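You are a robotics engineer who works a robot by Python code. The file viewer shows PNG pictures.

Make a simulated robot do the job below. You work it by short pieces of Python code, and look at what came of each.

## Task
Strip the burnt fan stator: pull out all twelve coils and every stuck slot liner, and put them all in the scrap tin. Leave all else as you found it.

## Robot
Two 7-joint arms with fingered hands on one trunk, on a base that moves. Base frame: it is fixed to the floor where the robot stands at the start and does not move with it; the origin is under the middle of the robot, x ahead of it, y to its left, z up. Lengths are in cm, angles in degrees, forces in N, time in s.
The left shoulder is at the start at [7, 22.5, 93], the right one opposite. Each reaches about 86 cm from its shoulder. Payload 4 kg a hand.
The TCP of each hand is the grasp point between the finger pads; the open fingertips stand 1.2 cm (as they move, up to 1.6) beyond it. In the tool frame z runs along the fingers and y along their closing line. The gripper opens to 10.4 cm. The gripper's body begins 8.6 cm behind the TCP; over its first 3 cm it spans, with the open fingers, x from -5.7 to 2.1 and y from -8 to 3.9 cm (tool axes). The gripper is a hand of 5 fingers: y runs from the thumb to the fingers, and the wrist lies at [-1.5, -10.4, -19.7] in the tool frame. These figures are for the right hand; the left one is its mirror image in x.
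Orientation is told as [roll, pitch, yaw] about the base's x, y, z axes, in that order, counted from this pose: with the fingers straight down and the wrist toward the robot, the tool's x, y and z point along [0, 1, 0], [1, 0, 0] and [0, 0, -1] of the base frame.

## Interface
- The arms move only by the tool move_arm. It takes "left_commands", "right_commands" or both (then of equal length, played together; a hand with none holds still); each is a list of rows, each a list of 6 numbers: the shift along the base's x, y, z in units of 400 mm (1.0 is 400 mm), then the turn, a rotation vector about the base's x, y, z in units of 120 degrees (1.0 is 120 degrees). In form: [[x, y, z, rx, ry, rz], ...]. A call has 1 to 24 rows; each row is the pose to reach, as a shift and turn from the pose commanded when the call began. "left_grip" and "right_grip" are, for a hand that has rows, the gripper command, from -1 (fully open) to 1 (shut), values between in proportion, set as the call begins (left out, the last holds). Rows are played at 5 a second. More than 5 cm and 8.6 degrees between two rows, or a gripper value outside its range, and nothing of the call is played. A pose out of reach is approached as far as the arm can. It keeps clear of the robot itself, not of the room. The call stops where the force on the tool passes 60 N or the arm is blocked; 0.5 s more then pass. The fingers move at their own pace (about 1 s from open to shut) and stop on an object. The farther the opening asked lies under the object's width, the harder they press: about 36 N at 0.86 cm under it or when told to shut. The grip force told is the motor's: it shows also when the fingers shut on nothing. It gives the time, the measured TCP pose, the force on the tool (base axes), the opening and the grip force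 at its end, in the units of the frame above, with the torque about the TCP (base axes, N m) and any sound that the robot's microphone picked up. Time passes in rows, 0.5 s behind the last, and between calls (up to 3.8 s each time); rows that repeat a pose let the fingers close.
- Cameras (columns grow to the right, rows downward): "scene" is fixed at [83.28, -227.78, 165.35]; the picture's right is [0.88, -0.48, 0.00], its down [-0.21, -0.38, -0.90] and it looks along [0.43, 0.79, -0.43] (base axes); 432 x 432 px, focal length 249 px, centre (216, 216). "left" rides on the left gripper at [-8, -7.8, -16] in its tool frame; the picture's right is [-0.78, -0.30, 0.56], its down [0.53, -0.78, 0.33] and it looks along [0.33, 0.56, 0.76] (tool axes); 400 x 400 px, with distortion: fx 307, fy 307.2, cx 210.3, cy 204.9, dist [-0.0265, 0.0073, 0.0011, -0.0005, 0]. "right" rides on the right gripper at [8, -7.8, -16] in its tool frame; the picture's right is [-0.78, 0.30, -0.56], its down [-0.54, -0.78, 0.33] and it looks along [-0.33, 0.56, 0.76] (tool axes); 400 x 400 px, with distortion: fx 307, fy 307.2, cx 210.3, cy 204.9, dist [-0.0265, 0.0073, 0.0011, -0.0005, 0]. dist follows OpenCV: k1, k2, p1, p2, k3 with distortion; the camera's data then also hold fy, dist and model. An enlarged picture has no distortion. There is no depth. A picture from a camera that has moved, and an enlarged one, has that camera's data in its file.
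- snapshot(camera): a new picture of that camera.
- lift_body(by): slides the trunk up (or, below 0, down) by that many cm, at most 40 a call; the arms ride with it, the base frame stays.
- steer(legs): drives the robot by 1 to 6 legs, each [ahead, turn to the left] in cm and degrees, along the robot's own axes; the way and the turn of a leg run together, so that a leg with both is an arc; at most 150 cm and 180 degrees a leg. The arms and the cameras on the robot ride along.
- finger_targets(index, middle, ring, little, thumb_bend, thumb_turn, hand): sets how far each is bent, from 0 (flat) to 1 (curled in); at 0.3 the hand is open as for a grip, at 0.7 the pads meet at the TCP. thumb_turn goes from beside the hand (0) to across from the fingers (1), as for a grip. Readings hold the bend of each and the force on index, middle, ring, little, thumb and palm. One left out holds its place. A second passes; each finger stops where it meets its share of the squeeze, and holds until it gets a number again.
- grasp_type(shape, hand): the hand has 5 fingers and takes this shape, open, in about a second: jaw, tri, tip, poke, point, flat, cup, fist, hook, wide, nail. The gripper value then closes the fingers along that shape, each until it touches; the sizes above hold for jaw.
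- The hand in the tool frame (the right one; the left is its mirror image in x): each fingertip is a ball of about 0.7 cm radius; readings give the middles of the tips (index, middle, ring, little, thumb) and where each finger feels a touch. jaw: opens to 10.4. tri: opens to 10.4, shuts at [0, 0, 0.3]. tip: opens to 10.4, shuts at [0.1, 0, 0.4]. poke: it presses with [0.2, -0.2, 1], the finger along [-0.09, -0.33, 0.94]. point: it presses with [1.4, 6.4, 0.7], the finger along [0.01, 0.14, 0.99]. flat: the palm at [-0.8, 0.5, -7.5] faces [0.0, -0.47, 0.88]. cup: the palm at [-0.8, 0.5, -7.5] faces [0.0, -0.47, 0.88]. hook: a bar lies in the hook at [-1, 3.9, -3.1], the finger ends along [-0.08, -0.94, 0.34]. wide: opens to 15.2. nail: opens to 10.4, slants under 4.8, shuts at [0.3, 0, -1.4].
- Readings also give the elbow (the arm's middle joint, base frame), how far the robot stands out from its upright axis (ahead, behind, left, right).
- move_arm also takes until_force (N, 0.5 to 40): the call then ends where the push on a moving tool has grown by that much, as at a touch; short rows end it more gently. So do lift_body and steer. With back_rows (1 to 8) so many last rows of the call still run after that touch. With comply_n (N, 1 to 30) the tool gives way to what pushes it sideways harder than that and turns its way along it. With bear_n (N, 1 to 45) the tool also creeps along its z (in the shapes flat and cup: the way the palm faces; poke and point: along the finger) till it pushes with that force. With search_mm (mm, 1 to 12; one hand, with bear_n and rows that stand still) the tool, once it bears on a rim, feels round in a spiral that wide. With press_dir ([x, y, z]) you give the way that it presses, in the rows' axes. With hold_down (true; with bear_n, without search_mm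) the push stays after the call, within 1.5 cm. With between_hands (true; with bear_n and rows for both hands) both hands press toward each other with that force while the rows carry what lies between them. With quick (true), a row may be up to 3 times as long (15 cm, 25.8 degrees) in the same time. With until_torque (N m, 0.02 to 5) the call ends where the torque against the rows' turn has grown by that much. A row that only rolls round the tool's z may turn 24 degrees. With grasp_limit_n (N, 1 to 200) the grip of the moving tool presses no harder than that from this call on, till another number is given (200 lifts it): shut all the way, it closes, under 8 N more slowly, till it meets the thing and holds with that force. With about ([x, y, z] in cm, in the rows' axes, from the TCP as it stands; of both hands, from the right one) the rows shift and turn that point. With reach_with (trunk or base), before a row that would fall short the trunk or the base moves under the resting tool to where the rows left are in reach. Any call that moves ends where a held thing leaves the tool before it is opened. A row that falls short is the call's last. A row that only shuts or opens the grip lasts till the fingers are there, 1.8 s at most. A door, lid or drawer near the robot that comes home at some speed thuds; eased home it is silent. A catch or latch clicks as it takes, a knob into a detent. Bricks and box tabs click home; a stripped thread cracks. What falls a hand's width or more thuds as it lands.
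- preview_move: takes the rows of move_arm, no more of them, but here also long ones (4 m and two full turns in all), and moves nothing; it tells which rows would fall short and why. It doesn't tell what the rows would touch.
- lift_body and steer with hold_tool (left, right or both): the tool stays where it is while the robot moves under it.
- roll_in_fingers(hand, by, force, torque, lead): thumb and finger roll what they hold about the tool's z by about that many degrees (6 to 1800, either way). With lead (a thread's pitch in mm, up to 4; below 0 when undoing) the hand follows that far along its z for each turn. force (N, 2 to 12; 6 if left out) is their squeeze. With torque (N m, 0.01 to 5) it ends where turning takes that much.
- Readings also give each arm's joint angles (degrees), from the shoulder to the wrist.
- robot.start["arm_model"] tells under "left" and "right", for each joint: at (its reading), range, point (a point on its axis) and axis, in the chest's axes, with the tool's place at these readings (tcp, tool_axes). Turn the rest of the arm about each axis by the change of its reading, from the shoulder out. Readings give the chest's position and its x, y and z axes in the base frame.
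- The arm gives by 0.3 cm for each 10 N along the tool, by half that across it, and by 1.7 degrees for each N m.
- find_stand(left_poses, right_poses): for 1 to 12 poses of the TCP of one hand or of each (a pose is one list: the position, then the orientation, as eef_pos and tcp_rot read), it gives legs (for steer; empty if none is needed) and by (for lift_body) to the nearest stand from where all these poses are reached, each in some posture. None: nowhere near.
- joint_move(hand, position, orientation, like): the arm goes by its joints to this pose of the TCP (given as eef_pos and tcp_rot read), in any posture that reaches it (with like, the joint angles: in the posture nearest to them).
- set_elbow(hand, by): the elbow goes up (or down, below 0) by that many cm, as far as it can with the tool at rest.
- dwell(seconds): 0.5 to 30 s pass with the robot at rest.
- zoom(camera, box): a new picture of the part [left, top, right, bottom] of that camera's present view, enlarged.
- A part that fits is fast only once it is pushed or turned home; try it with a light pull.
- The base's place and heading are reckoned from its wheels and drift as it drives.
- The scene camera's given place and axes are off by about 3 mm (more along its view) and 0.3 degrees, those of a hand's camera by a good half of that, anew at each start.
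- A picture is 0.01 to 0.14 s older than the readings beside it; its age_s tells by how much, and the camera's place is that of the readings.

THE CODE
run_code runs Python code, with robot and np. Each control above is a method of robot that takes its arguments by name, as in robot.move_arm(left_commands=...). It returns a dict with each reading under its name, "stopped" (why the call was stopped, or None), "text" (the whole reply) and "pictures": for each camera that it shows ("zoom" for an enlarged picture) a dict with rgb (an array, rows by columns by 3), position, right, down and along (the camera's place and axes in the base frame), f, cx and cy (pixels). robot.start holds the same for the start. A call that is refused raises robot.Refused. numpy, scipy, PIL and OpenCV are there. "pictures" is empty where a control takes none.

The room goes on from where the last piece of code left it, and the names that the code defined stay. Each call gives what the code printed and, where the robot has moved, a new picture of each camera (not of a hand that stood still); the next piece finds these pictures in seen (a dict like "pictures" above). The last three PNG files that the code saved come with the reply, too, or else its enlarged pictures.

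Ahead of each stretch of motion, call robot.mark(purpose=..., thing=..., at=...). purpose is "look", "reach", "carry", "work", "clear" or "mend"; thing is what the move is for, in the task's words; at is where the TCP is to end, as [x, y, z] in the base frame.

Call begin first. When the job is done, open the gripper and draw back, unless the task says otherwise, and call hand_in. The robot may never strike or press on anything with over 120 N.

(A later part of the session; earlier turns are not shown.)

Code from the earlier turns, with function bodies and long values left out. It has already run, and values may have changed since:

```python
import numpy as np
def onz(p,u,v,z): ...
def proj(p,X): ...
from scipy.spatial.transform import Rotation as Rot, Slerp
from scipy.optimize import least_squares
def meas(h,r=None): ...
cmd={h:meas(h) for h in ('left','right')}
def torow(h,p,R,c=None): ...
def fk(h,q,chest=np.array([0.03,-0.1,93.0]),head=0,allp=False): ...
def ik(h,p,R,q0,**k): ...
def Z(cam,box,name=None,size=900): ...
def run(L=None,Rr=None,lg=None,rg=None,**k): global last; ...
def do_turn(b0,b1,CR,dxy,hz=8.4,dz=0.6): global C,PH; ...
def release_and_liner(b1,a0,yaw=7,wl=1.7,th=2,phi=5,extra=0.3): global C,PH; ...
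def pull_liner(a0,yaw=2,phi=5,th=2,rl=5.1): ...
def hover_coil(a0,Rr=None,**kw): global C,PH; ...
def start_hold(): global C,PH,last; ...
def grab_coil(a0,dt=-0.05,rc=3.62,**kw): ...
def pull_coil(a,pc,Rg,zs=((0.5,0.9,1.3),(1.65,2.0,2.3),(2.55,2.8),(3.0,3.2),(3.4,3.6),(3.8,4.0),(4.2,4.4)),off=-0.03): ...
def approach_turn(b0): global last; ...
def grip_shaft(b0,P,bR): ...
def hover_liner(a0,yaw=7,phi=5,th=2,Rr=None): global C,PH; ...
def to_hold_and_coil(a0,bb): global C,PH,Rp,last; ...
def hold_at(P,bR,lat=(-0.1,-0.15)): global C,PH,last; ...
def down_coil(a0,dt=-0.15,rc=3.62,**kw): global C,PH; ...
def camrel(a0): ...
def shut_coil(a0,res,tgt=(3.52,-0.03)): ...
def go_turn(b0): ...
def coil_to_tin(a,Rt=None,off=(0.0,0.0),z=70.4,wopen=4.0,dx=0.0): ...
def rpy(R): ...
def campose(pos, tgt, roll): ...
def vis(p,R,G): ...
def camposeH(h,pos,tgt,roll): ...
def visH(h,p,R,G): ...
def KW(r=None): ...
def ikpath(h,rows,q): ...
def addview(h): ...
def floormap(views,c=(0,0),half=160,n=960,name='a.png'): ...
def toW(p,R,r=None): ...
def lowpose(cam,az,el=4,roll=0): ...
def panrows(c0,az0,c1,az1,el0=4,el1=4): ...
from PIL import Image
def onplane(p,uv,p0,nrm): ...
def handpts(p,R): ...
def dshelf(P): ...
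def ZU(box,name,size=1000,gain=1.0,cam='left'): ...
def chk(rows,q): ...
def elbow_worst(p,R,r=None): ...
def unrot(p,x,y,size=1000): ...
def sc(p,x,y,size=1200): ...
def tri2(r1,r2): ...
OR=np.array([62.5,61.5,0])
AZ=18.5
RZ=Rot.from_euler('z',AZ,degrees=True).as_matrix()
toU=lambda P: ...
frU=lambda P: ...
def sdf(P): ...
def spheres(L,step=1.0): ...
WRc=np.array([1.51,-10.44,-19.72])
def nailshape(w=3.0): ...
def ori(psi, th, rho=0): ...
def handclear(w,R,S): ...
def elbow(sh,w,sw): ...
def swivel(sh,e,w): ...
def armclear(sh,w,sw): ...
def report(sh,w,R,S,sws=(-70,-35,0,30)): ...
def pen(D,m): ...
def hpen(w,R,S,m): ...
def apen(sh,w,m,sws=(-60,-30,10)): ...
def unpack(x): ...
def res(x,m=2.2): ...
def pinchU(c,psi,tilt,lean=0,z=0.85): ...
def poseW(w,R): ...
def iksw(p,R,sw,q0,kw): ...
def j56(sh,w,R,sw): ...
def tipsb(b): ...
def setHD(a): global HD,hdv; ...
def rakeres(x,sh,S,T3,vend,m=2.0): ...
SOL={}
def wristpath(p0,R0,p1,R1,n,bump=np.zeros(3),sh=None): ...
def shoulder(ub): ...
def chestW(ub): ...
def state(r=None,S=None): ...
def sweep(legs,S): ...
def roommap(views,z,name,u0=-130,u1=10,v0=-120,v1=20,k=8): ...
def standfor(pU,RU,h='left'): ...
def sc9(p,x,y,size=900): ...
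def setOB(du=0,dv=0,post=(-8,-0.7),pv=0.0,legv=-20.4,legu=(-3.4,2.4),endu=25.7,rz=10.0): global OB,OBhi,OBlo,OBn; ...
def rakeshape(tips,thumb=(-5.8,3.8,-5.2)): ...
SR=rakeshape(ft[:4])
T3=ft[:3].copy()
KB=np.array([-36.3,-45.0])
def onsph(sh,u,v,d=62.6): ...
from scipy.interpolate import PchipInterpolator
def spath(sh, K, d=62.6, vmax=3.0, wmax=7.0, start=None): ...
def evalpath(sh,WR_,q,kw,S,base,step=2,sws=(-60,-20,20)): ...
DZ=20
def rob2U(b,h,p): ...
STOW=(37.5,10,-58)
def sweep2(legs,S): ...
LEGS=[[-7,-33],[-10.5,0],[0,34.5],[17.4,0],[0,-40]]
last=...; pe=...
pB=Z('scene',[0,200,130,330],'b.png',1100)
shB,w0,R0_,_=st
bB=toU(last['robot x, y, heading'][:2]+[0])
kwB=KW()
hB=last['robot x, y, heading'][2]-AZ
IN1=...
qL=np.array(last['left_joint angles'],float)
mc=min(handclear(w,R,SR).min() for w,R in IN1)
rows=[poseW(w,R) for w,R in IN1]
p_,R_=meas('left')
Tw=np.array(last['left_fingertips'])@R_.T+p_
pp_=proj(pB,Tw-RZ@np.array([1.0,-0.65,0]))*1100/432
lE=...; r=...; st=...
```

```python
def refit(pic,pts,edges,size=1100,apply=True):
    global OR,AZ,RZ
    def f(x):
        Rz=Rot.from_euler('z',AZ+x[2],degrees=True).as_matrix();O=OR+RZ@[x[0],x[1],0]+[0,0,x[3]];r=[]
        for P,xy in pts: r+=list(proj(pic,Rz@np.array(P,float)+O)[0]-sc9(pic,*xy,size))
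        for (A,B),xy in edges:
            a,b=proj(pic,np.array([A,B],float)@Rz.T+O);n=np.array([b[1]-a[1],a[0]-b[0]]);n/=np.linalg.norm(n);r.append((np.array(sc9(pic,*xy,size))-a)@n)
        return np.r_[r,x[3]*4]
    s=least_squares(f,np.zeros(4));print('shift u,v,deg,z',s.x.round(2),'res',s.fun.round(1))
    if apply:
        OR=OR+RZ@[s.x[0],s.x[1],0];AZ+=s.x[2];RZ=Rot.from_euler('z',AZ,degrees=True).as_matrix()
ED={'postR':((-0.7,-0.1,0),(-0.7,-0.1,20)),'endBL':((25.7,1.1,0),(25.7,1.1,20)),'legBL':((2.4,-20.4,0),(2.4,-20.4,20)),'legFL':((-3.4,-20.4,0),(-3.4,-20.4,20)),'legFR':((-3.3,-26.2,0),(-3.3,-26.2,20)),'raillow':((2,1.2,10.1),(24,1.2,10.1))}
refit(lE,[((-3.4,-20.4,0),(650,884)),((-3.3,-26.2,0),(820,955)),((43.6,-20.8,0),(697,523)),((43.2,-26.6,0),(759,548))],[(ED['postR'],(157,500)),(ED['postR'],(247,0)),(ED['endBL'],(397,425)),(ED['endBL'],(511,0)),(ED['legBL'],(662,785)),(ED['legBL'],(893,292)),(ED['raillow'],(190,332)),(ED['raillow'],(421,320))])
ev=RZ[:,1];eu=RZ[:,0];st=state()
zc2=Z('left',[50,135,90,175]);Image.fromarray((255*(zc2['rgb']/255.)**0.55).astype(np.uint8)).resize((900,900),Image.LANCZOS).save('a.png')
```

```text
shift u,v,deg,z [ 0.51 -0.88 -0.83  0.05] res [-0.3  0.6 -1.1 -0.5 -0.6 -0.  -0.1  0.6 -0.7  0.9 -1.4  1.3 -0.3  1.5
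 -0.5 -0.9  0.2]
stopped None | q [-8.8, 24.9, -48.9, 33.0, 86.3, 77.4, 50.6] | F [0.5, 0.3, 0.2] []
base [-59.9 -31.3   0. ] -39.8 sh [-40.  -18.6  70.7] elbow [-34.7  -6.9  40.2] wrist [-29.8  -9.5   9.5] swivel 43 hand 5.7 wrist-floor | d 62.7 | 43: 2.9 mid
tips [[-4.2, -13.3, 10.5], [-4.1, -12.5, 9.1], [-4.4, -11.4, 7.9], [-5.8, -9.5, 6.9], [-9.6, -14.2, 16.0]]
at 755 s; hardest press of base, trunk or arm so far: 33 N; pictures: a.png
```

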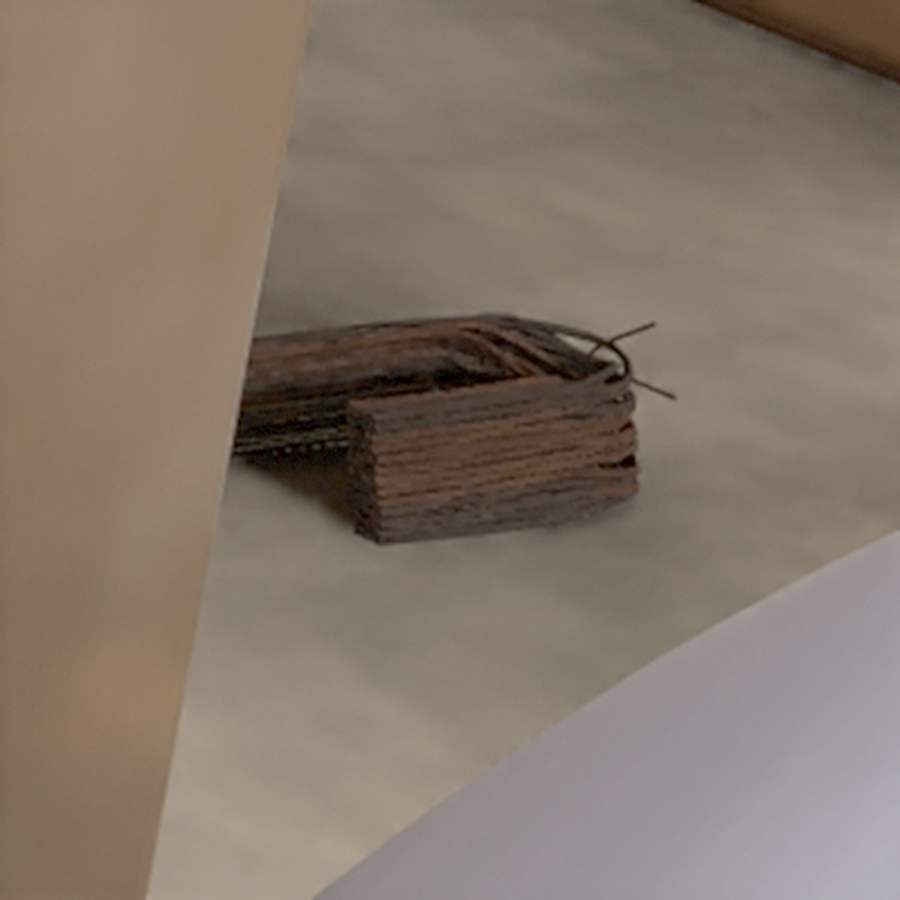

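```python
for nm,xy,z_ in [('near tip',(378,543),0),('near crown',(600,515),0),('near tip top',(357,400),0.9),('far crown top',(495,314),0.9),('near crown top',(610,372),0.9)]: print(nm,toU(onz(zc2,*sc9(zc2,*xy),z_)).round(2))
shB=st[0];shL=shB-[0,0,DZ+0.1];print(shL,last['trunk travel left (down, up)'])
COIL=np.array([18.7,10.1,0.45]);DMAX=62.6
RK0=COIL+2.6*np.array([np.cos(np.radians(62)),np.sin(np.radians(62)),0])
x0=np.ravel(SOL[-41]);s_=least_squares(rakeres,x0,args=(shL,SR,T3,-0.5),max_nfev=14);XR=s_.x.reshape(-1,6)
def show(X,S=None,sws=(-80,-50,-15)):
    for y in X: print('  ',y.round(1),(ori(*y[3:])@(T3[1]-WRc)+y[:3]).round(1),report(shL,y[:3],ori(*y[3:]),S or SR,sws),np.round(j56(shL,y[:3],ori(*y[3:]),-35)))
show(XR)
def swingres(x,m=2.2):
    X=x.reshape(-1,6);r=[]
    Xs=np.vstack([X[:1]]+[np.array([(X[i]+X[i+1])/2,X[i+1]]) for i in range(len(X)-1)])
    for k,y in enumerate(Xs):
        w=y[:3];R=ori(*y[3:]);r+=[hpen(w,R,SR,m)**1.5,0.6*apen(shL,w,m,(-50,-20,10))**1.5,[3*max(np.linalg.norm(w-shL)-DMAX,0)]]
        T=(T3-WRc)@R.T+w;r.append(3*pen(T[:,2],2.3))
    r.append(4*(T[1,:2]-RK0[:2]));r.append([0.3*(X[-1,3]-XR[0,3]),0.3*X[-1,5],0.3*(X[0,3]-14),0.2*(X[0,5]-30)])
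    for s in np.arange(3,21,3): r+=[hpen(X[0,:3]+[0,0,s],ori(*X[0,3:]),SR,m+0.3)**1.5]
    sc_=np.array([1,1,1,.3,.3,.3]);r.append(0.05*(np.diff(X,axis=0)*sc_).ravel());r.append(0.15*(np.diff(X,2,axis=0)*sc_).ravel())
    return np.concatenate([np.ravel(v) for v in r])
X0=[np.array([1,-11.5,7.5,14,40,30])*(1-s)+np.array([4,-7.5,7.3,52,40,0])*s+np.array([-1,-5,0,0,0,0])*np.sin(np.pi*s) for s in np.linspace(0,1,6)]
s_=least_squares(swingres,np.ravel(X0),max_nfev=15);XS=s_.x.reshape(-1,6);print('swing');show(XS,sws=(-50,-20,10))
```

```text
near tip [17.2  9.4  0. ]
near crown [19.33  9.03  0.  ]
near tip top [17.27  9.78  0.9 ]
far crown top [19.97 10.46  0.9 ]
near crown top [19.74  9.4   0.9 ]
[-39.97510505 -18.61633296  50.61      ] [-20.1, 73.9]
   [ 3.9 -6.7  7.5 51.1 36.   0.4] [19.9 12.5  0.8] hand 1.9 fing-floor | d 62.6 | -80: 3.7 post -50: 3.3 post -15: 2.3 post [127.  47.]
   [  4.6 -10.1   7.5  55.2  36.1   0.4] [19.3 10.2  0.8] hand 1.9 flange-floor | d 62.6 | -80: 5.0 leg -50: 6.1 post -15: 4.6 shelfin [132.  54.]
   [  5.2 -13.1   7.7  58.2  35.7   0.4] [18.8  8.   0.8] hand 1.9 fing-floor | d 62.6 | -80: 2.6 leg -50: 3.6 leg -15: 4.0 leg [137.  59.]
   [  4.9 -14.5  10.   57.3  30.2   0.5] [18.4  5.7  0.8] hand 2.0 fing-floor | d 60.6 | -80: 1.7 leg -50: 2.6 leg -15: 2.8 leg [146.  63.]
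   [  4.9 -15.1  13.7  56.2  21.1   2.7] [17.9  3.4  0.8] hand 1.5 palm-rail | d 58.2 | -80: 1.3 leg -50: 2.3 leg -15: 0.7 shelfin [159.  65.]
   [  6.6 -15.8  17.4  59.3  10.9   7.4] [17.4  1.   0.8] hand 1.3 cam-side | d 57.3 | -80: 0.8 leg -50: 1.8 leg -15: 0.1 shelfin [174.  70.]
swing
   [ 0.8 -9.6  5.6 12.4 47.8 32.2] [26.4 -5.5  4.7] hand 1.7 flange-floor | d 61.4 | -50: 5.5 post -20: 2.7 shelfin 10: 1.5 shelfin [68. 34.]
   [  1.1 -12.6   6.1  20.7  47.   24.7] [25.8 -4.7  4.7] hand 2.1 cam-side | d 60.9 | -50: 4.2 leg -20: 3.2 shelfin 10: 2.2 shelfin [91. 39.]
   [  0.8 -14.3   6.6  29.   44.6  17.7] [23.9 -2.7  3.9] hand 2.2 flange-floor | d 60.2 | -50: 2.5 leg -20: 2.5 leg 10: 2.2 shelfin [108.  45.]
   [  1.2 -13.9   6.8  37.5  42.2  11.2] [22.1  1.1  3. ] hand 2.1 tip-end | d 60.3 | -50: 2.9 leg -20: 2.9 leg 10: 2.0 shelfin [118.  50.]
   [  2.4 -11.2   7.   44.6  40.4   5.2] [21.   6.3  2.3] hand 2.0 flange-floor | d 61.3 | -50: 5.6 leg -20: 3.1 shelfin 10: 2.1 shelfin [122.  51.]
   [ 3.6 -7.2  7.1 51.1 40.3 -0. ] [19.9 12.4  2.3] hand 2.0 flange-rail | d 62.6 | -50: 3.7 post -20: 2.8 post 10: 2.3 post [122.  50.]
at 755 s; hardest press of base, trunk or arm so far: 33 N; pictures: none, as the robot has not moved
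```

```python
w0=st[1];E0=np.array([2.6,-10.6,12,43,40])
o0=least_squares(lambda a:Rot.from_matrix(ori(*a)@st[2].T).as_rotvec(),[-3,47,58]).x;print(o0.round(1))
IN2=spath(shB,[(w0[0],w0[1],*o0),(-18,-9.8,0,45,60),(-6,-9.8,1,43,60),(-1,-10,5,43,53),tuple(E0)],start=w0,d=62.4,vmax=3.2)
qL=np.array(last['left_joint angles'],float);print(len(IN2));qi=evalpath(shB,IN2,qL,KW(),SR,bB,sws=(-30,0,30));mc=min(handclear(w,R,SR).min() for w,R in IN2);print(mc)
wE,RE=IN2[-1];dn=[float(handclear(wE-[0,0,s],RE,SR).min().round(1)) for s in range(0,21,2)];print(dn,[float(armclear(shB-[0,0,s],wE-[0,0,s],5).min().round(1)) for s in range(0,21,4)])
rows=[poseW(w,R) for w,R in IN2];pv=robot.preview_move(left_commands=[torow('left',*w) for w in rows])['text'];print(pv)
if pv.startswith('every row') and mc>2.2:
    robot.mark(purpose='reach',thing='dropped coil under the shelf',at=[float(v) for v in rows[-1][0]-[0,0,20]])
    r=run(L=rows);st=state();print(r['chest position'])
    lF=Z('left',[0,0,400,400]);Image.fromarray((255*(lF['rgb']/255.)**0.6).astype(np.uint8)).resize((1100,1100),Image.LANCZOS).save('a.png')
    if not r['stopped'] and min(dn)>1.5:
        r=robot.lift_body(by=-20,until_force=8);last=r
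        for h in ('left','right'):cmd[h]=meas(h)
        st=state();print(r['chest position'])
        lG=Z('left',[0,0,400,400]);Image.fromarray((255*(lG['rgb']/255.)**0.6).astype(np.uint8)).resize((1100,1100),Image.LANCZOS).save('b.png')
```

```text
[-2.2 47.  58. ]
14
[-28.4  -9.5   9.8] [ -7.  25. -49.  32.  87.  76.  52.] 0.0 sw 40 hand 6.0 wrist-floor | d 62.6 | -30: 7.0 mid 0: 4.2 mid 30: 2.9 mid base 9.0
[-22.5  -9.7  11.4] [ -4.  29. -48.  33.  88.  70.  52.] 0.0 sw 28 hand 4.8 thumb-leg | d 62.5 | -30: 5.7 mid 0: 3.4 mid 30: 2.7 mid base 13.9
[-16.8  -9.8  13.5] [  0.  33. -47.  34.  90.  63.  52.] 0.0 sw 20 hand 4.6 thumb-leg | d 62.4 | -30: 5.0 mid 0: 2.9 mid 30: 2.6 mid base 18.9
[-11.1  -9.8  16.1] [  5.  36. -46.  34.  90.  56.  52.] 0.0 sw 16 hand 4.4 cam-leg | d 62.4 | -30: 4.6 mid 0: 2.7 mid 30: 2.7 mid base 24.0
[-5.9 -9.8 19.2] [  9.  40. -46.  34.  91.  50.  52.] 0.0 sw 12 hand 3.1 cam-leg | d 62.4 | -30: 4.3 mid 0: 2.6 mid 30: 2.8 mid base 28.8
[ -1.1 -10.   22.7] [ 13.  42. -43.  34.  96.  43.  40.] 0.0 sw 6 hand 2.3 cam-leg | d 62.4 | -30: 4.2 mid 0: 2.7 mid 30: 3.0 mid base 33.2
[  2.2 -10.5  25.4] [ 16.  43. -38.  34. 103.  39.  20.] 0.0 sw -1 hand 3.2 fing-end | d 62.4 | -30: 4.3 mid 0: 2.9 mid 30: 3.3 mid base 36.2
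[  2.6 -10.6  25.8] [ 16.  43. -37.  34. 105.  39.  16.] 0.0 sw -2 hand 2.7 fing-end | d 62.4 | -30: 4.4 mid 0: 2.9 mid 30: 3.4 mid base 36.5
2.3460834258272003
[2.7, 2.7, 2.7, 2.7, 2.7, 2.2, 1.9, 1.9, 1.9, 1.9, 1.4] [2.9, 2.9, 2.9, 2.9, 3.4, 3.9]
every row is in reach
left fingertips at the last pose, as now bent (base frame): [[92.7, 61.7, 24.1], [92.1, 62.8, 23.0], [91.1, 63.9, 22.2], [88.7, 64.8, 22.0], [89.6, 57.0, 29.3]]
stopped None | q [15.6, 43.6, -36.0, 34.6, 104.6, 38.6, 15.4] | F [0.0, -0.3, 0.7] []
base [-59.9 -31.3   0. ] -39.8 sh [-40.  -18.6  70.7] elbow [-19.7  -6.9  47.4] wrist [  2.7 -10.6  25.8] swivel -2 hand 2.7 fing-end | d 62.5 | -2: 3.0 mid
tips [[28.4, -8.1, 24.1], [28.2, -7.0, 22.9], [27.5, -5.7, 22.2], [25.6, -4.0, 21.9], [24.1, -11.8, 29.3]]
[15.9, 12.73, 70.65]
at 758 s; hardest press of base, trunk or arm so far: 33 N; pictures: scene, left, a.png
```

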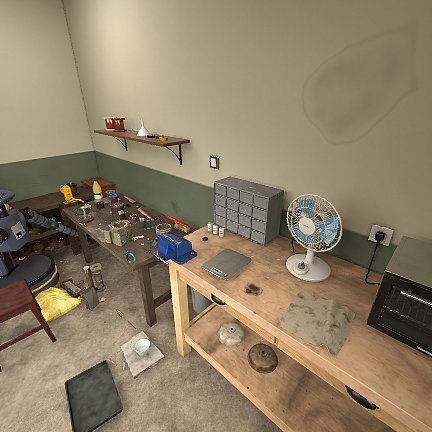

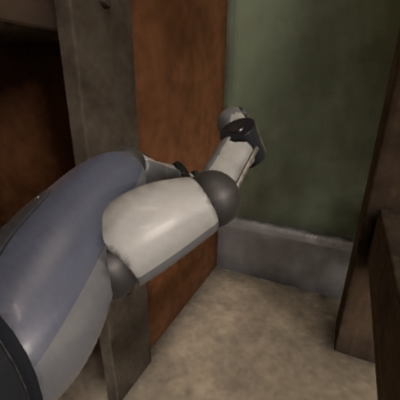

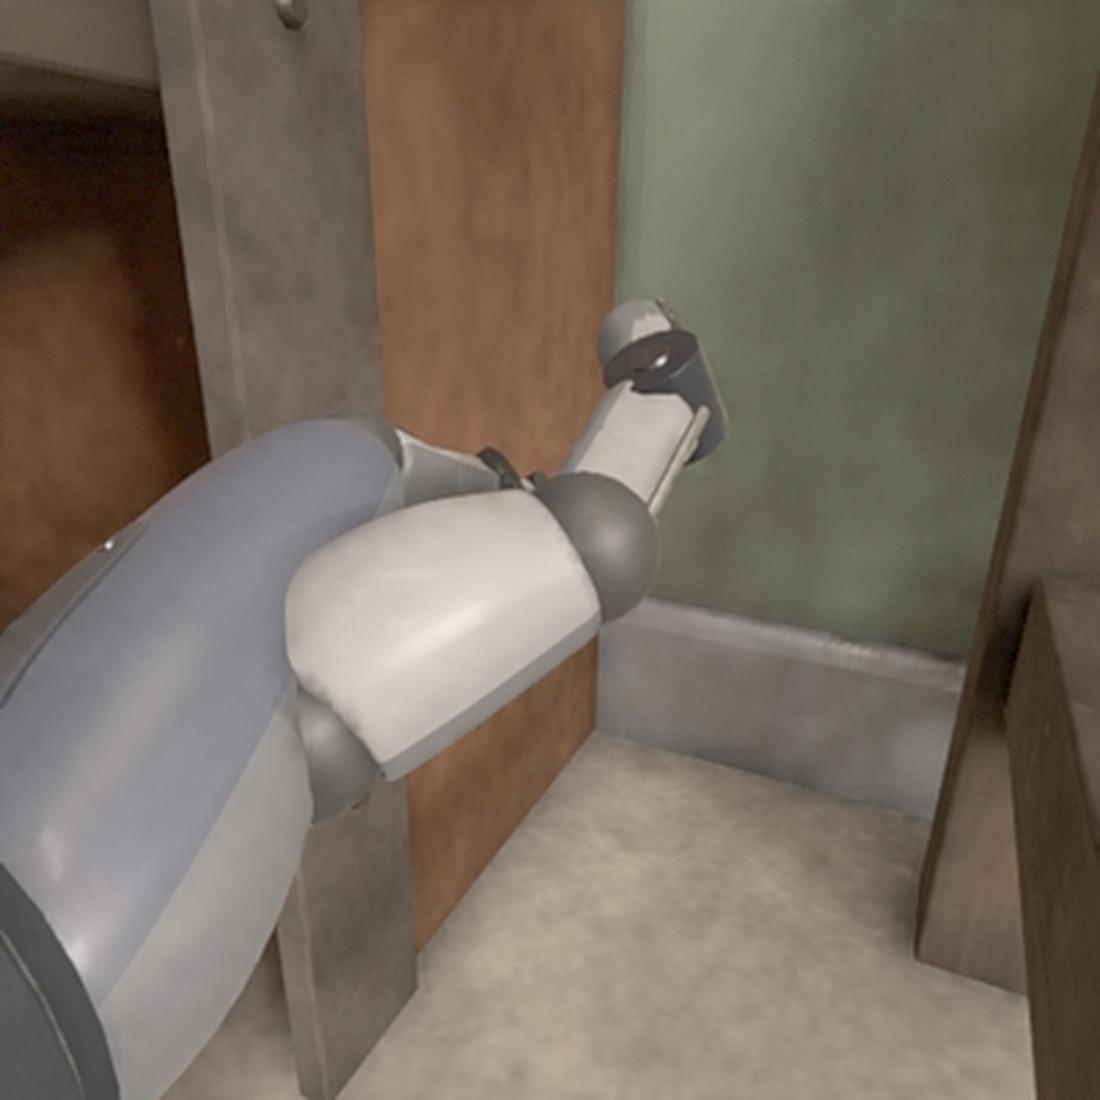

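```python
for nm,xy in [('endR',(417,988)),('rear leg L',(917,958)),('cab wall',(596,733))]: print(nm,toU(onz(lF,*sc9(lF,*xy,1100),0)).round(1))
r=robot.lift_body(by=-19.9,until_force=8);last=r
for h in ('left','right'):cmd[h]=meas(h)
st=state();print(r['chest position'],r['trunk travel left (down, up)'])
def look(name,box=(0,0,400,400),g_=0.6,size=1100):
    p=Z('left',list(box));Image.fromarray((255*(p['rgb']/255.)**g_).astype(np.uint8)).resize((size,size),Image.LANCZOS).save(name);return p
lG=look('a.png')
pB=Z('scene',[55,225,115,285],'b.png',1100)
```

```text
endR [31.8 -0.2 -0. ]
rear leg L [ 43.1 -20.7   0. ]
cab wall [54.3  0.4 -0. ]
stopped None | q [15.8, 43.7, -36.9, 34.4, 105.0, 38.8, 15.7] | F [0.4, 0.4, -1.1] []
base [-59.9 -31.3   0. ] -39.8 sh [-40.1 -18.6  50.7] elbow [-19.6  -7.   27.4] wrist [  2.5 -10.5   5.9] swivel -1 hand 1.5 flange-floor | d 62.4 | -1: 3.8 shelfin
tips [[28.2, -8.1, 4.2], [28.0, -6.9, 3.0], [27.3, -5.6, 2.3], [25.4, -3.9, 2.0], [23.9, -11.8, 9.4]]
[15.81, 12.7, 50.73] [-0.2, 93.8]
at 772 s; hardest press of base, trunk or arm so far: 33 N; pictures: scene, right, left, a.png, b.png
```

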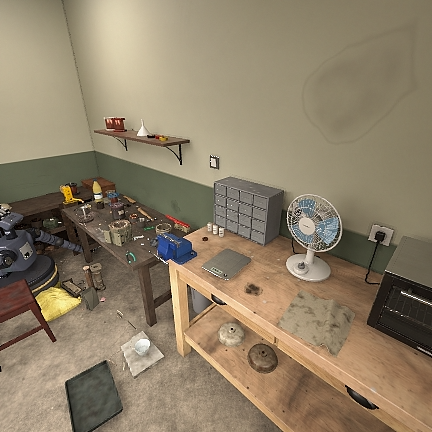

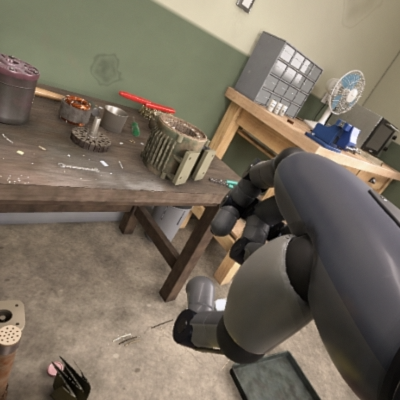

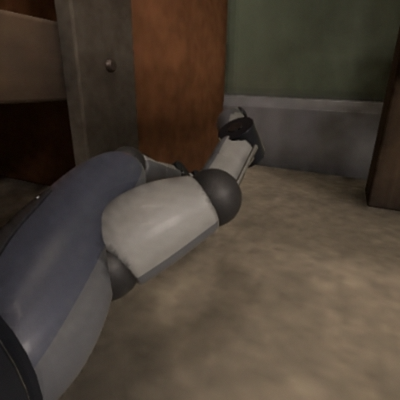

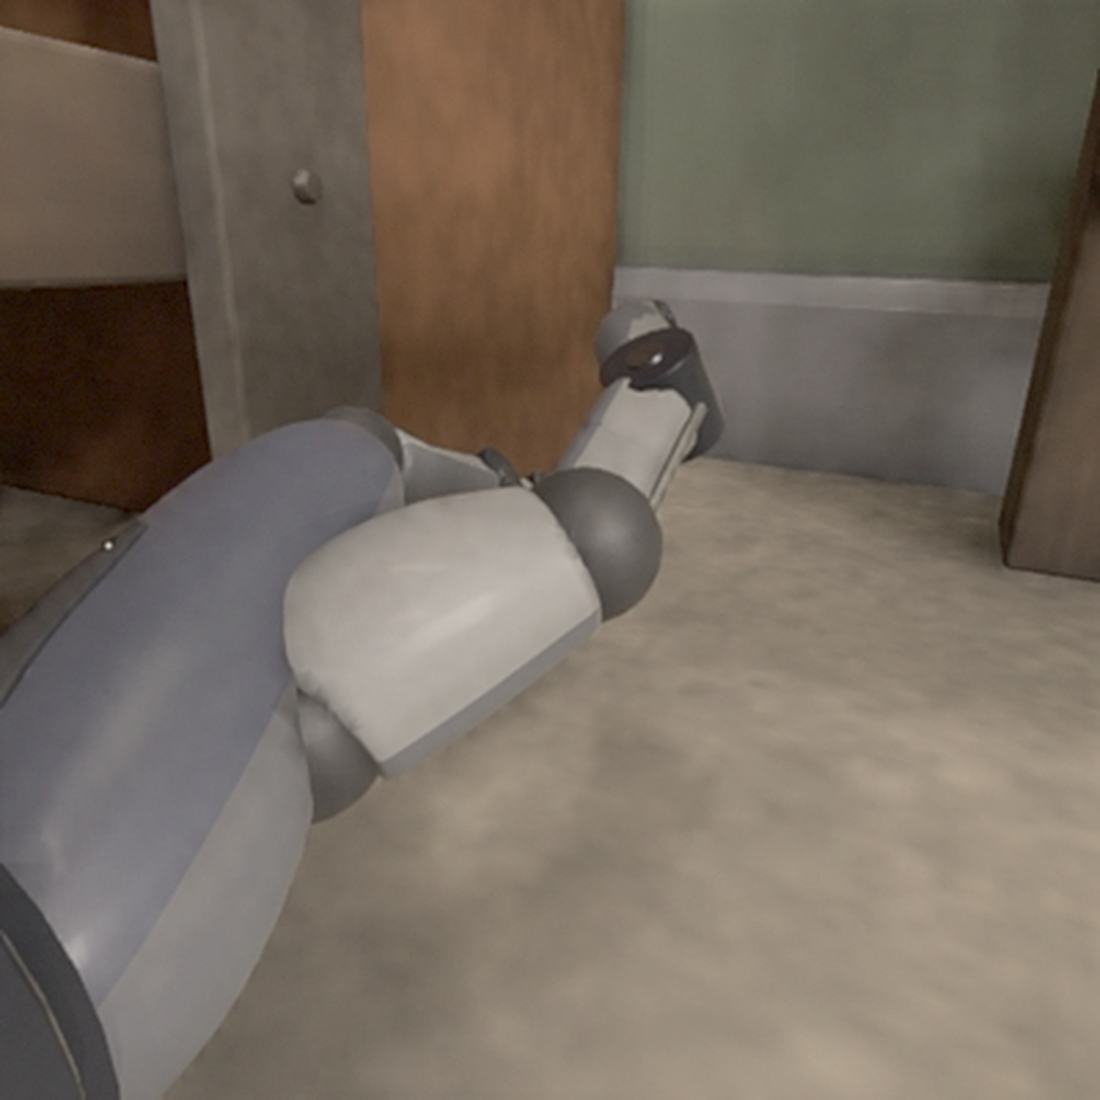

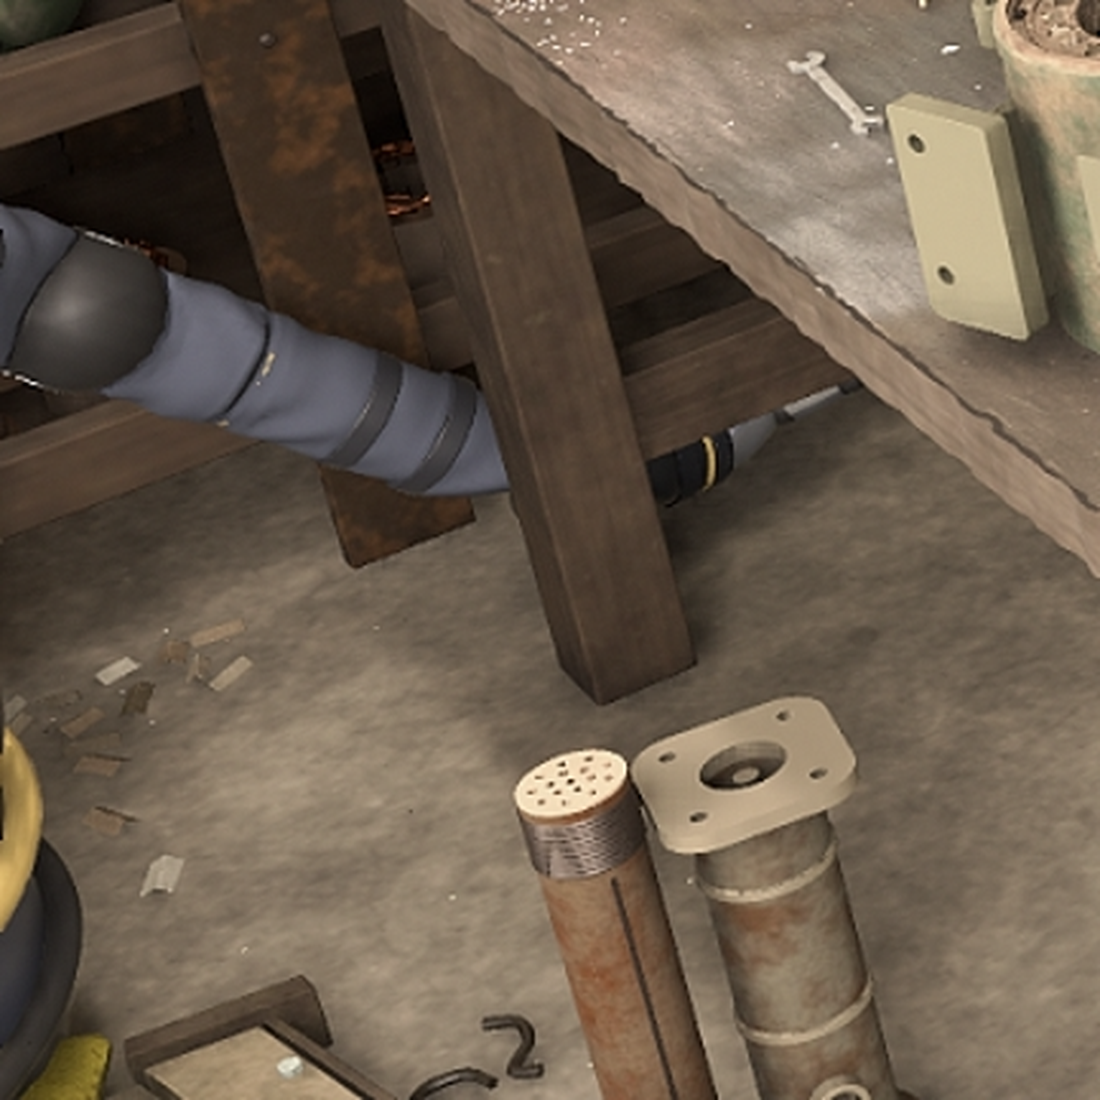

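```python
setOB(endu=25.4);shL=st[0]
def cur6(guess):
    p,R=cmd['left'];RU=RZ.T@R;return np.r_[toU(R@WRc+p),least_squares(lambda a:Rot.from_matrix(ori(*a)@RU.T).as_rotvec(),guess).x]
def bytip(t,psi,th,rho,T=None):
    T=T3[1] if T is None else T;return np.r_[np.array(t,float)-ori(psi,th,rho)@(T-WRc),psi,th,rho]
def kpath(K,step=1.3,wmax=4.0):
    K=np.array(K,float);s=np.r_[0,np.cumsum(np.linalg.norm(np.diff(K,axis=0)*[1,1,1,.35,.35,.25],axis=1))];Y=PchipInterpolator(s,K)(np.linspace(0,s[-1],200))
    Rs_=[ori(*y[3:]) for y in Y];Pt=np.array([y[:3]-R@WRc for y,R in zip(Y,Rs_)])
    c=np.r_[0,np.cumsum([max(np.linalg.norm(Pt[i+1]-Pt[i])/step,np.degrees(Rot.from_matrix(Rs_[i+1]@Rs_[i].T).magnitude())/wmax) for i in range(199)])]
    n=int(np.ceil(c[-1]));return [(Y[i,:3],Rs_[i]) for i in [int(np.argmin(abs(c-x))) for x in np.linspace(0,c[-1],n+1)[1:]]]
def evalk(P,S,step=2,T=None):
    q=np.array(last['left_joint angles'],float);T=T3[1] if T is None else T
    for i,(w,R) in enumerate(P):
        q,e=ik('left',*poseW(w,R),q,**KW());pts=toU(fk('left',q,allp=True,**KW())[2]);sw=round(swivel(pts[1],pts[3],pts[5]))
        if i%step==0 or i==len(P)-1: print(w.round(1),(R@(T-WRc)+w).round(1),q.round(),round(e,1),report(pts[1],w,R,S,(sw-25,sw,sw+25)))
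    return min(handclear(w,R,S).min() for w,R in P)
y0=cur6([12,43,40]);print(y0.round(1))
KS=[y0,[0.9,-12.7,6.4,20.7,45.5,26],[0.6,-14.2,6.8,29,43.5,17.7],[1.0,-13.9,7.0,37.5,41.5,11],[2.3,-11.2,7.1,44.6,40.2,5.2],bytip((19.4,13.0,2.3),52,40.6,0.3)]
SW=kpath(KS,1.6,4);print(len(SW),evalk(SW,SR))
rows=[poseW(w,R) for w,R in SW];pv=robot.preview_move(left_commands=[torow('left',*w) for w in rows])['text'];print(pv)
```

```text
[  2.5 -10.5   5.9  11.7  43.1  40.1]
[  2. -11.   6.] [27.4 -6.6  3.5] [ 14.  44. -35.  38. 109.  41.   8.] 0.0 hand 1.7 flange-floor | d 61.9 | -28: 4.6 shelfin -3: 3.2 shelfin 22: 3.3 shelfin
[  1.2 -12.    6.2] [26.3 -5.6  4.1] [ 11.  44. -32.  43. 116.  46.  -6.] 0.0 hand 1.7 cam-side | d 61.1 | -30: 4.1 shelfin -5: 2.4 shelfin 20: 2.5 shelfin
[  0.8 -13.1   6.5] [25.2 -4.4  4.3] [ 10.  44. -30.  46. 122.  50. -19.] 0.0 hand 1.8 cam-side | d 60.5 | -33: 3.7 leg -8: 2.2 shelfin 17: 2.1 shelfin
[  0.6 -14.1   6.8] [23.9 -3.1  3.8] [  9.  43. -28.  48. 129.  54. -30.] 0.0 hand 2.3 flange-floor | d 60.1 | -36: 2.7 leg -11: 2.2 shelfin 14: 2.0 shelfin
[  0.8 -14.1   6.9] [22.6 -0.6  3.2] [  9.  43. -26.  48. 134.  57. -39.] 0.0 hand 1.9 tip-end | d 60.1 | -37: 2.7 leg -12: 2.2 shelfin 13: 1.9 shelfin
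[  1.3 -13.5   7. ] [21.4  2.2  2.6] [  9.  42. -25.  47. 139.  60. -45.] 0.0 hand 2.1 flange-floor | d 60.4 | -39: 3.3 leg -14: 2.5 shelfin 11: 2.0 shelfin
[  2.1 -11.7   7.1] [21.   5.4  2.3] [ 10.  43. -24.  43. 141.  59. -48.] 0.0 hand 2.1 flange-floor | d 61.1 | -38: 4.9 shelfin -13: 2.6 shelfin 12: 2.1 shelfin
[ 2.7 -9.9  7.1] [20.4  8.4  2.3] [ 11.  43. -23.  39. 143.  59. -50.] 0.0 hand 1.9 palm-rail | d 61.7 | -38: 4.9 shelfin -13: 2.8 shelfin 12: 2.2 shelfin
[ 3.2 -8.   7. ] [19.8 11.4  2.3] [ 13.  43. -23.  34. 143.  58. -51.] 0.0 hand 2.0 palm-rail | d 62.4 | -37: 3.9 post -12: 3.0 post 13: 2.5 shelfin
[ 3.4 -6.9  7. ] [19.4 13.   2.3] [ 13.  43. -23.  31. 143.  57. -51.] 0.0 hand 1.9 flange-rail | d 62.8 | -37: 3.2 post -12: 2.5 post 13: 2.3 post
18 1.6666667347615247
every row is in reach
left fingertips at the last pose, as now bent (base frame): [[79.4, 78.4, 2.5], [77.8, 79.1, 2.4], [76.2, 79.4, 2.7], [74.1, 78.6, 3.9], [82.5, 71.9, 5.0]]
at 772 s; hardest press of base, trunk or arm so far: 33 N; pictures: scene
```

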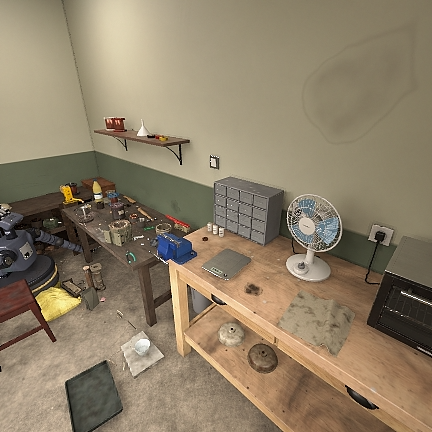

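```python
robot.mark(purpose='reach',thing='dropped coil under the shelf: fingers behind it',at=[float(v) for v in rows[-1][0]])
r=run(L=rows,until_force=5);st=state();print(r['left_finger forces'],r['chest position'])
lH=look('a.png',g_=0.55)
print((proj(lH,frU([[17.2,9.4,0],[19.8,9.0,0],[20,10.5,.9]]))*2.75).round())
```

```text
stopped None | q [12.7, 42.1, -18.1, 31.5, 140.3, 56.6, -52.0] | F [-0.2, 0.0, 0.6] []
base [-59.9 -31.3   0. ] -39.9 sh [-40.  -18.7  50.7] elbow [-20.4  -6.9  26.9] wrist [ 3.5 -7.   7.1] swivel -16 hand 1.9 flange-rail | d 62.7 | -16: 2.8 post
tips [[20.6, 11.9, 2.5], [19.4, 12.9, 2.4], [17.9, 13.7, 2.7], [15.6, 13.6, 3.9], [21.7, 4.5, 5.5]]
[0.0, 0.0, 0.0, 0.1, 0.0, 0.1] [15.81, 12.7, 50.73]
[[547. 680.]
 [629. 608.]
 [589. 575.]]
at 781 s; hardest press of base, trunk or arm so far: 33 N; pictures: scene, left, a.png
```

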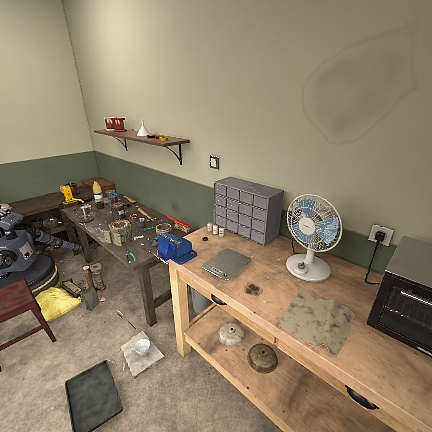

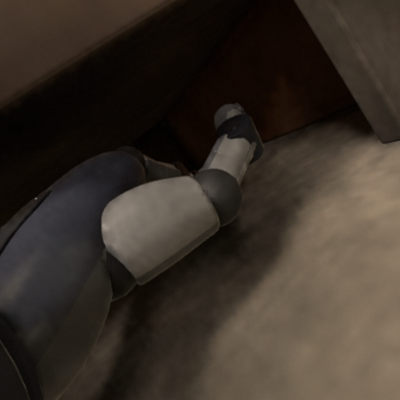

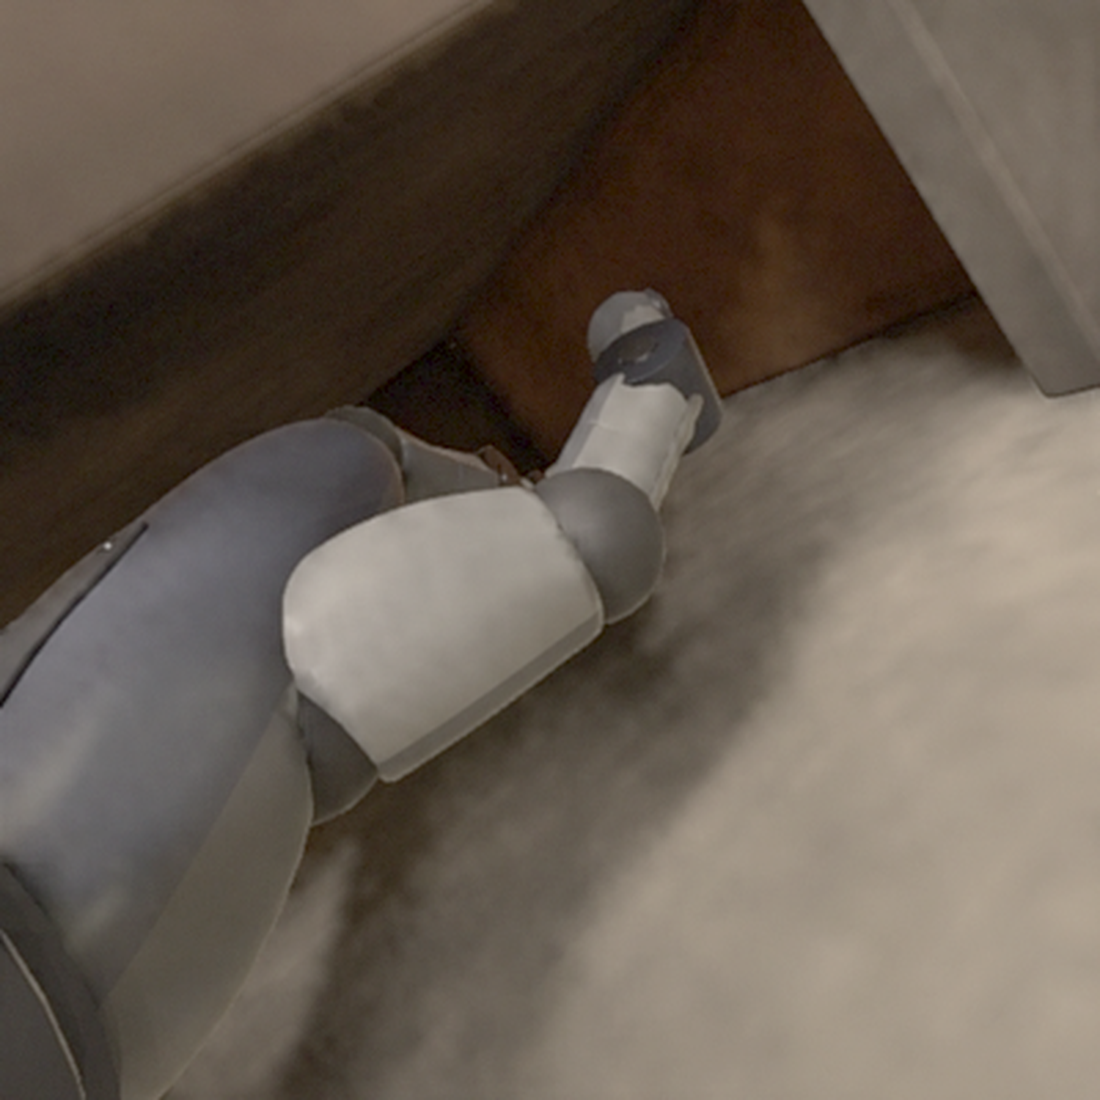

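```python
lH2=look('a.png',box=(165,180,255,270),g_=0.5)
print((proj(lH2,frU([[17.2,9.4,0],[19.3,9.0,0],[20,10.5,.9],[17.4,11.3,0]]))*2.75).round())
for nm,xy in [('endBL',(1048,396))]: print(nm,toU(onz(lH,*sc9(lH,*xy,1100),0)).round(2))
for xy in [(725,398),(975,293)]: print('cab',toU(onz(lH,*sc9(lH,*xy,1100),0)).round(1))
for xy in [(0,305),(490,0)]: print('rail',toU(onplane(lH,sc9(lH,*xy,1100),frU((0,1.2,0)),ev)).round(2))
print(toU(lH['position']))
```

```text
[[414. 827.]
 [723. 562.]
 [604. 351.]
 [328. 769.]]
endBL [25.69  1.26  0.  ]
cab [32.7 20.5  0. ]
cab [33.   7.9  0. ]
rail [13.75  1.2   9.85]
rail [20.88  1.2   9.92]
[13.66312579 -9.13378158  5.92      ]
at 781 s; hardest press of base, trunk or arm so far: 33 N; pictures: a.png
```

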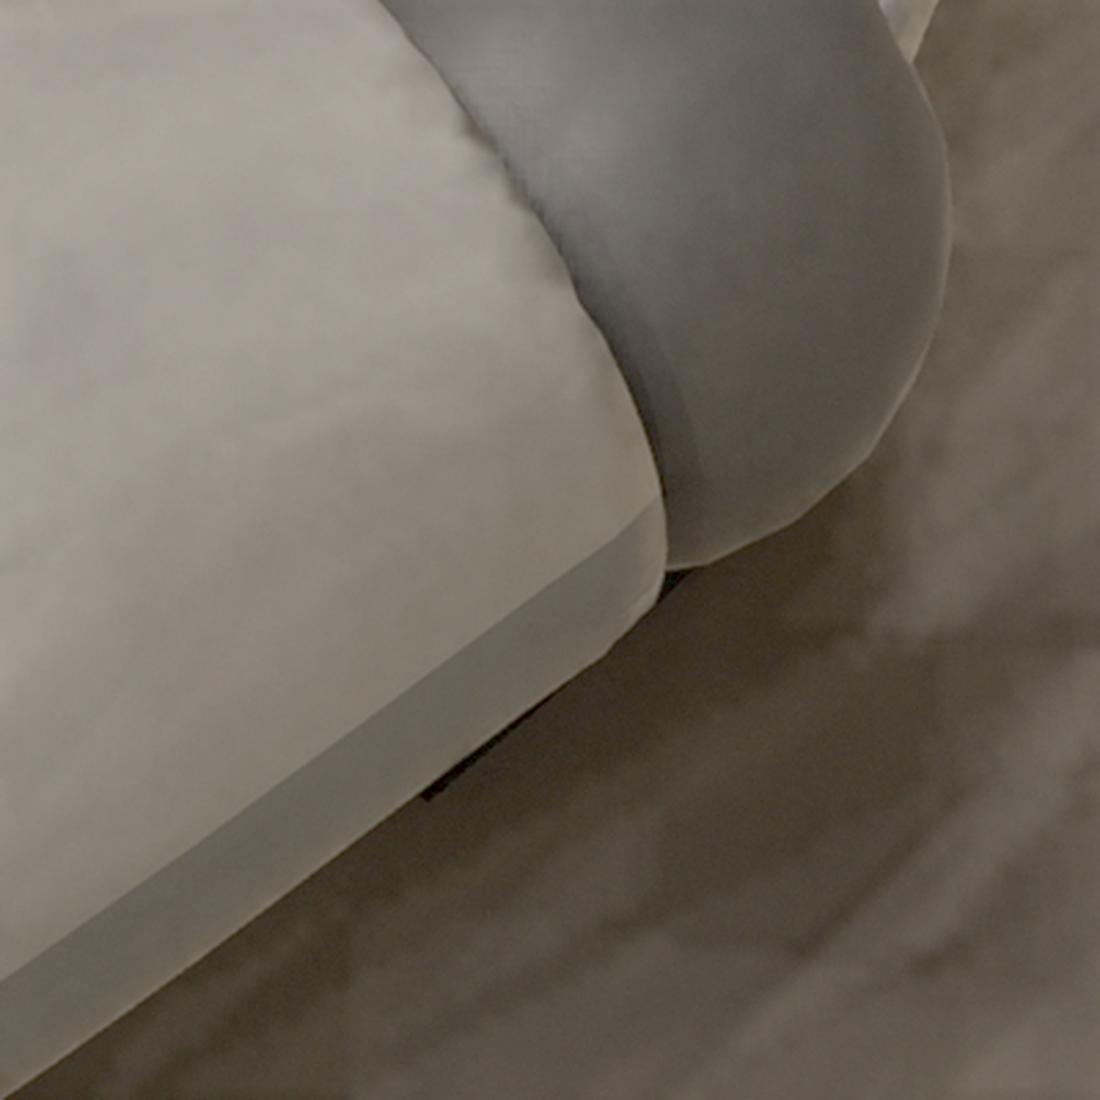

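```python
print(toU(onz(lH2,*sc9(lH2,430,802,1100),0)).round(2),toU(onz(lH2,*sc9(lH2,690,572,1100),0)).round(2))
y0=cur6([52,40,0]);y1=bytip((19.5,13.15,1.2),52.3,37.2,0.6);y2=bytip((19.5,13.15,0.45),52.3,35.6,0.8)
DN=kpath([y0,y1],0.6,2)+kpath([y1,y2],0.17,1);print(len(DN),evalk(DN,SR,step=3))
rows=[poseW(w,R) for w,R in DN]
robot.mark(purpose='reach',thing='dropped coil under the shelf: fingertips down behind it',at=[float(v) for v in rows[-1][0]])
r=run(L=rows,until_force=2);st=state();print(r['left_finger forces'],r['left_bend'])
p_,R_=meas('left');print(toU(np.array(r['left_fingertips'])@R_.T+p_).round(2));print(cur6([52,36,0]).round(2))
lI=look('a.png',g_=0.55)
```

```text
[17.38  9.56  0.  ] [19.21  9.3   0.  ]
[ 3.6 -6.7  7.2] [19.5 13.1  1.7] [ 13.  42. -18.  31. 141.  55. -53.] 0.0 hand 1.9 flange-rail | d 62.8 | -41: 3.1 post -16: 2.5 post 9: 2.2 post
[ 3.8 -6.5  7.4] [19.5 13.2  0.8] [ 13.  42. -17.  30. 143.  53. -54.] 0.0 hand 1.8 flange-floor | d 62.9 | -42: 3.0 post -17: 2.5 post 8: 2.1 post
[ 3.9 -6.4  7.3] [19.5 13.2  0.5] [ 14.  42. -17.  29. 144.  52. -55.] 0.0 hand 1.5 fing-floor | d 62.9 | -42: 3.0 post -17: 2.5 post 8: 2.1 post
6 1.5445533424214233
stopped None | q [13.6, 42.0, -16.5, 29.7, 143.2, 52.3, -54.9] | F [-0.6, 1.2, 0.0] []
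base [-59.9 -31.3   0. ] -39.9 sh [-40.1 -18.6  50.7] elbow [-20.  -7.  27.] wrist [ 3.8 -6.4  7.3] swivel -16 hand 1.6 fing-floor | d 62.9 | -16: 2.5 post
tips [[20.7, 12.1, 0.7], [19.4, 13.1, 0.5], [18.0, 13.9, 0.9], [15.7, 13.9, 2.2], [21.9, 5.1, 3.7]]
[0.3, 0.2, 0.0, 0.0, 0.0, 0.0] [0.3, 0.3, 0.3, 0.3, 0.99, 0.21]
[[20.67 12.09  0.68]
 [19.44 13.14  0.52]
 [17.97 13.89  0.89]
 [15.73 13.94  2.18]
 [21.85  5.13  3.73]]
[ 3.85 -6.38  7.34 52.3  35.6   0.8 ]
at 783 s; hardest press of base, trunk or arm so far: 33 N; pictures: scene, left, a.png
```

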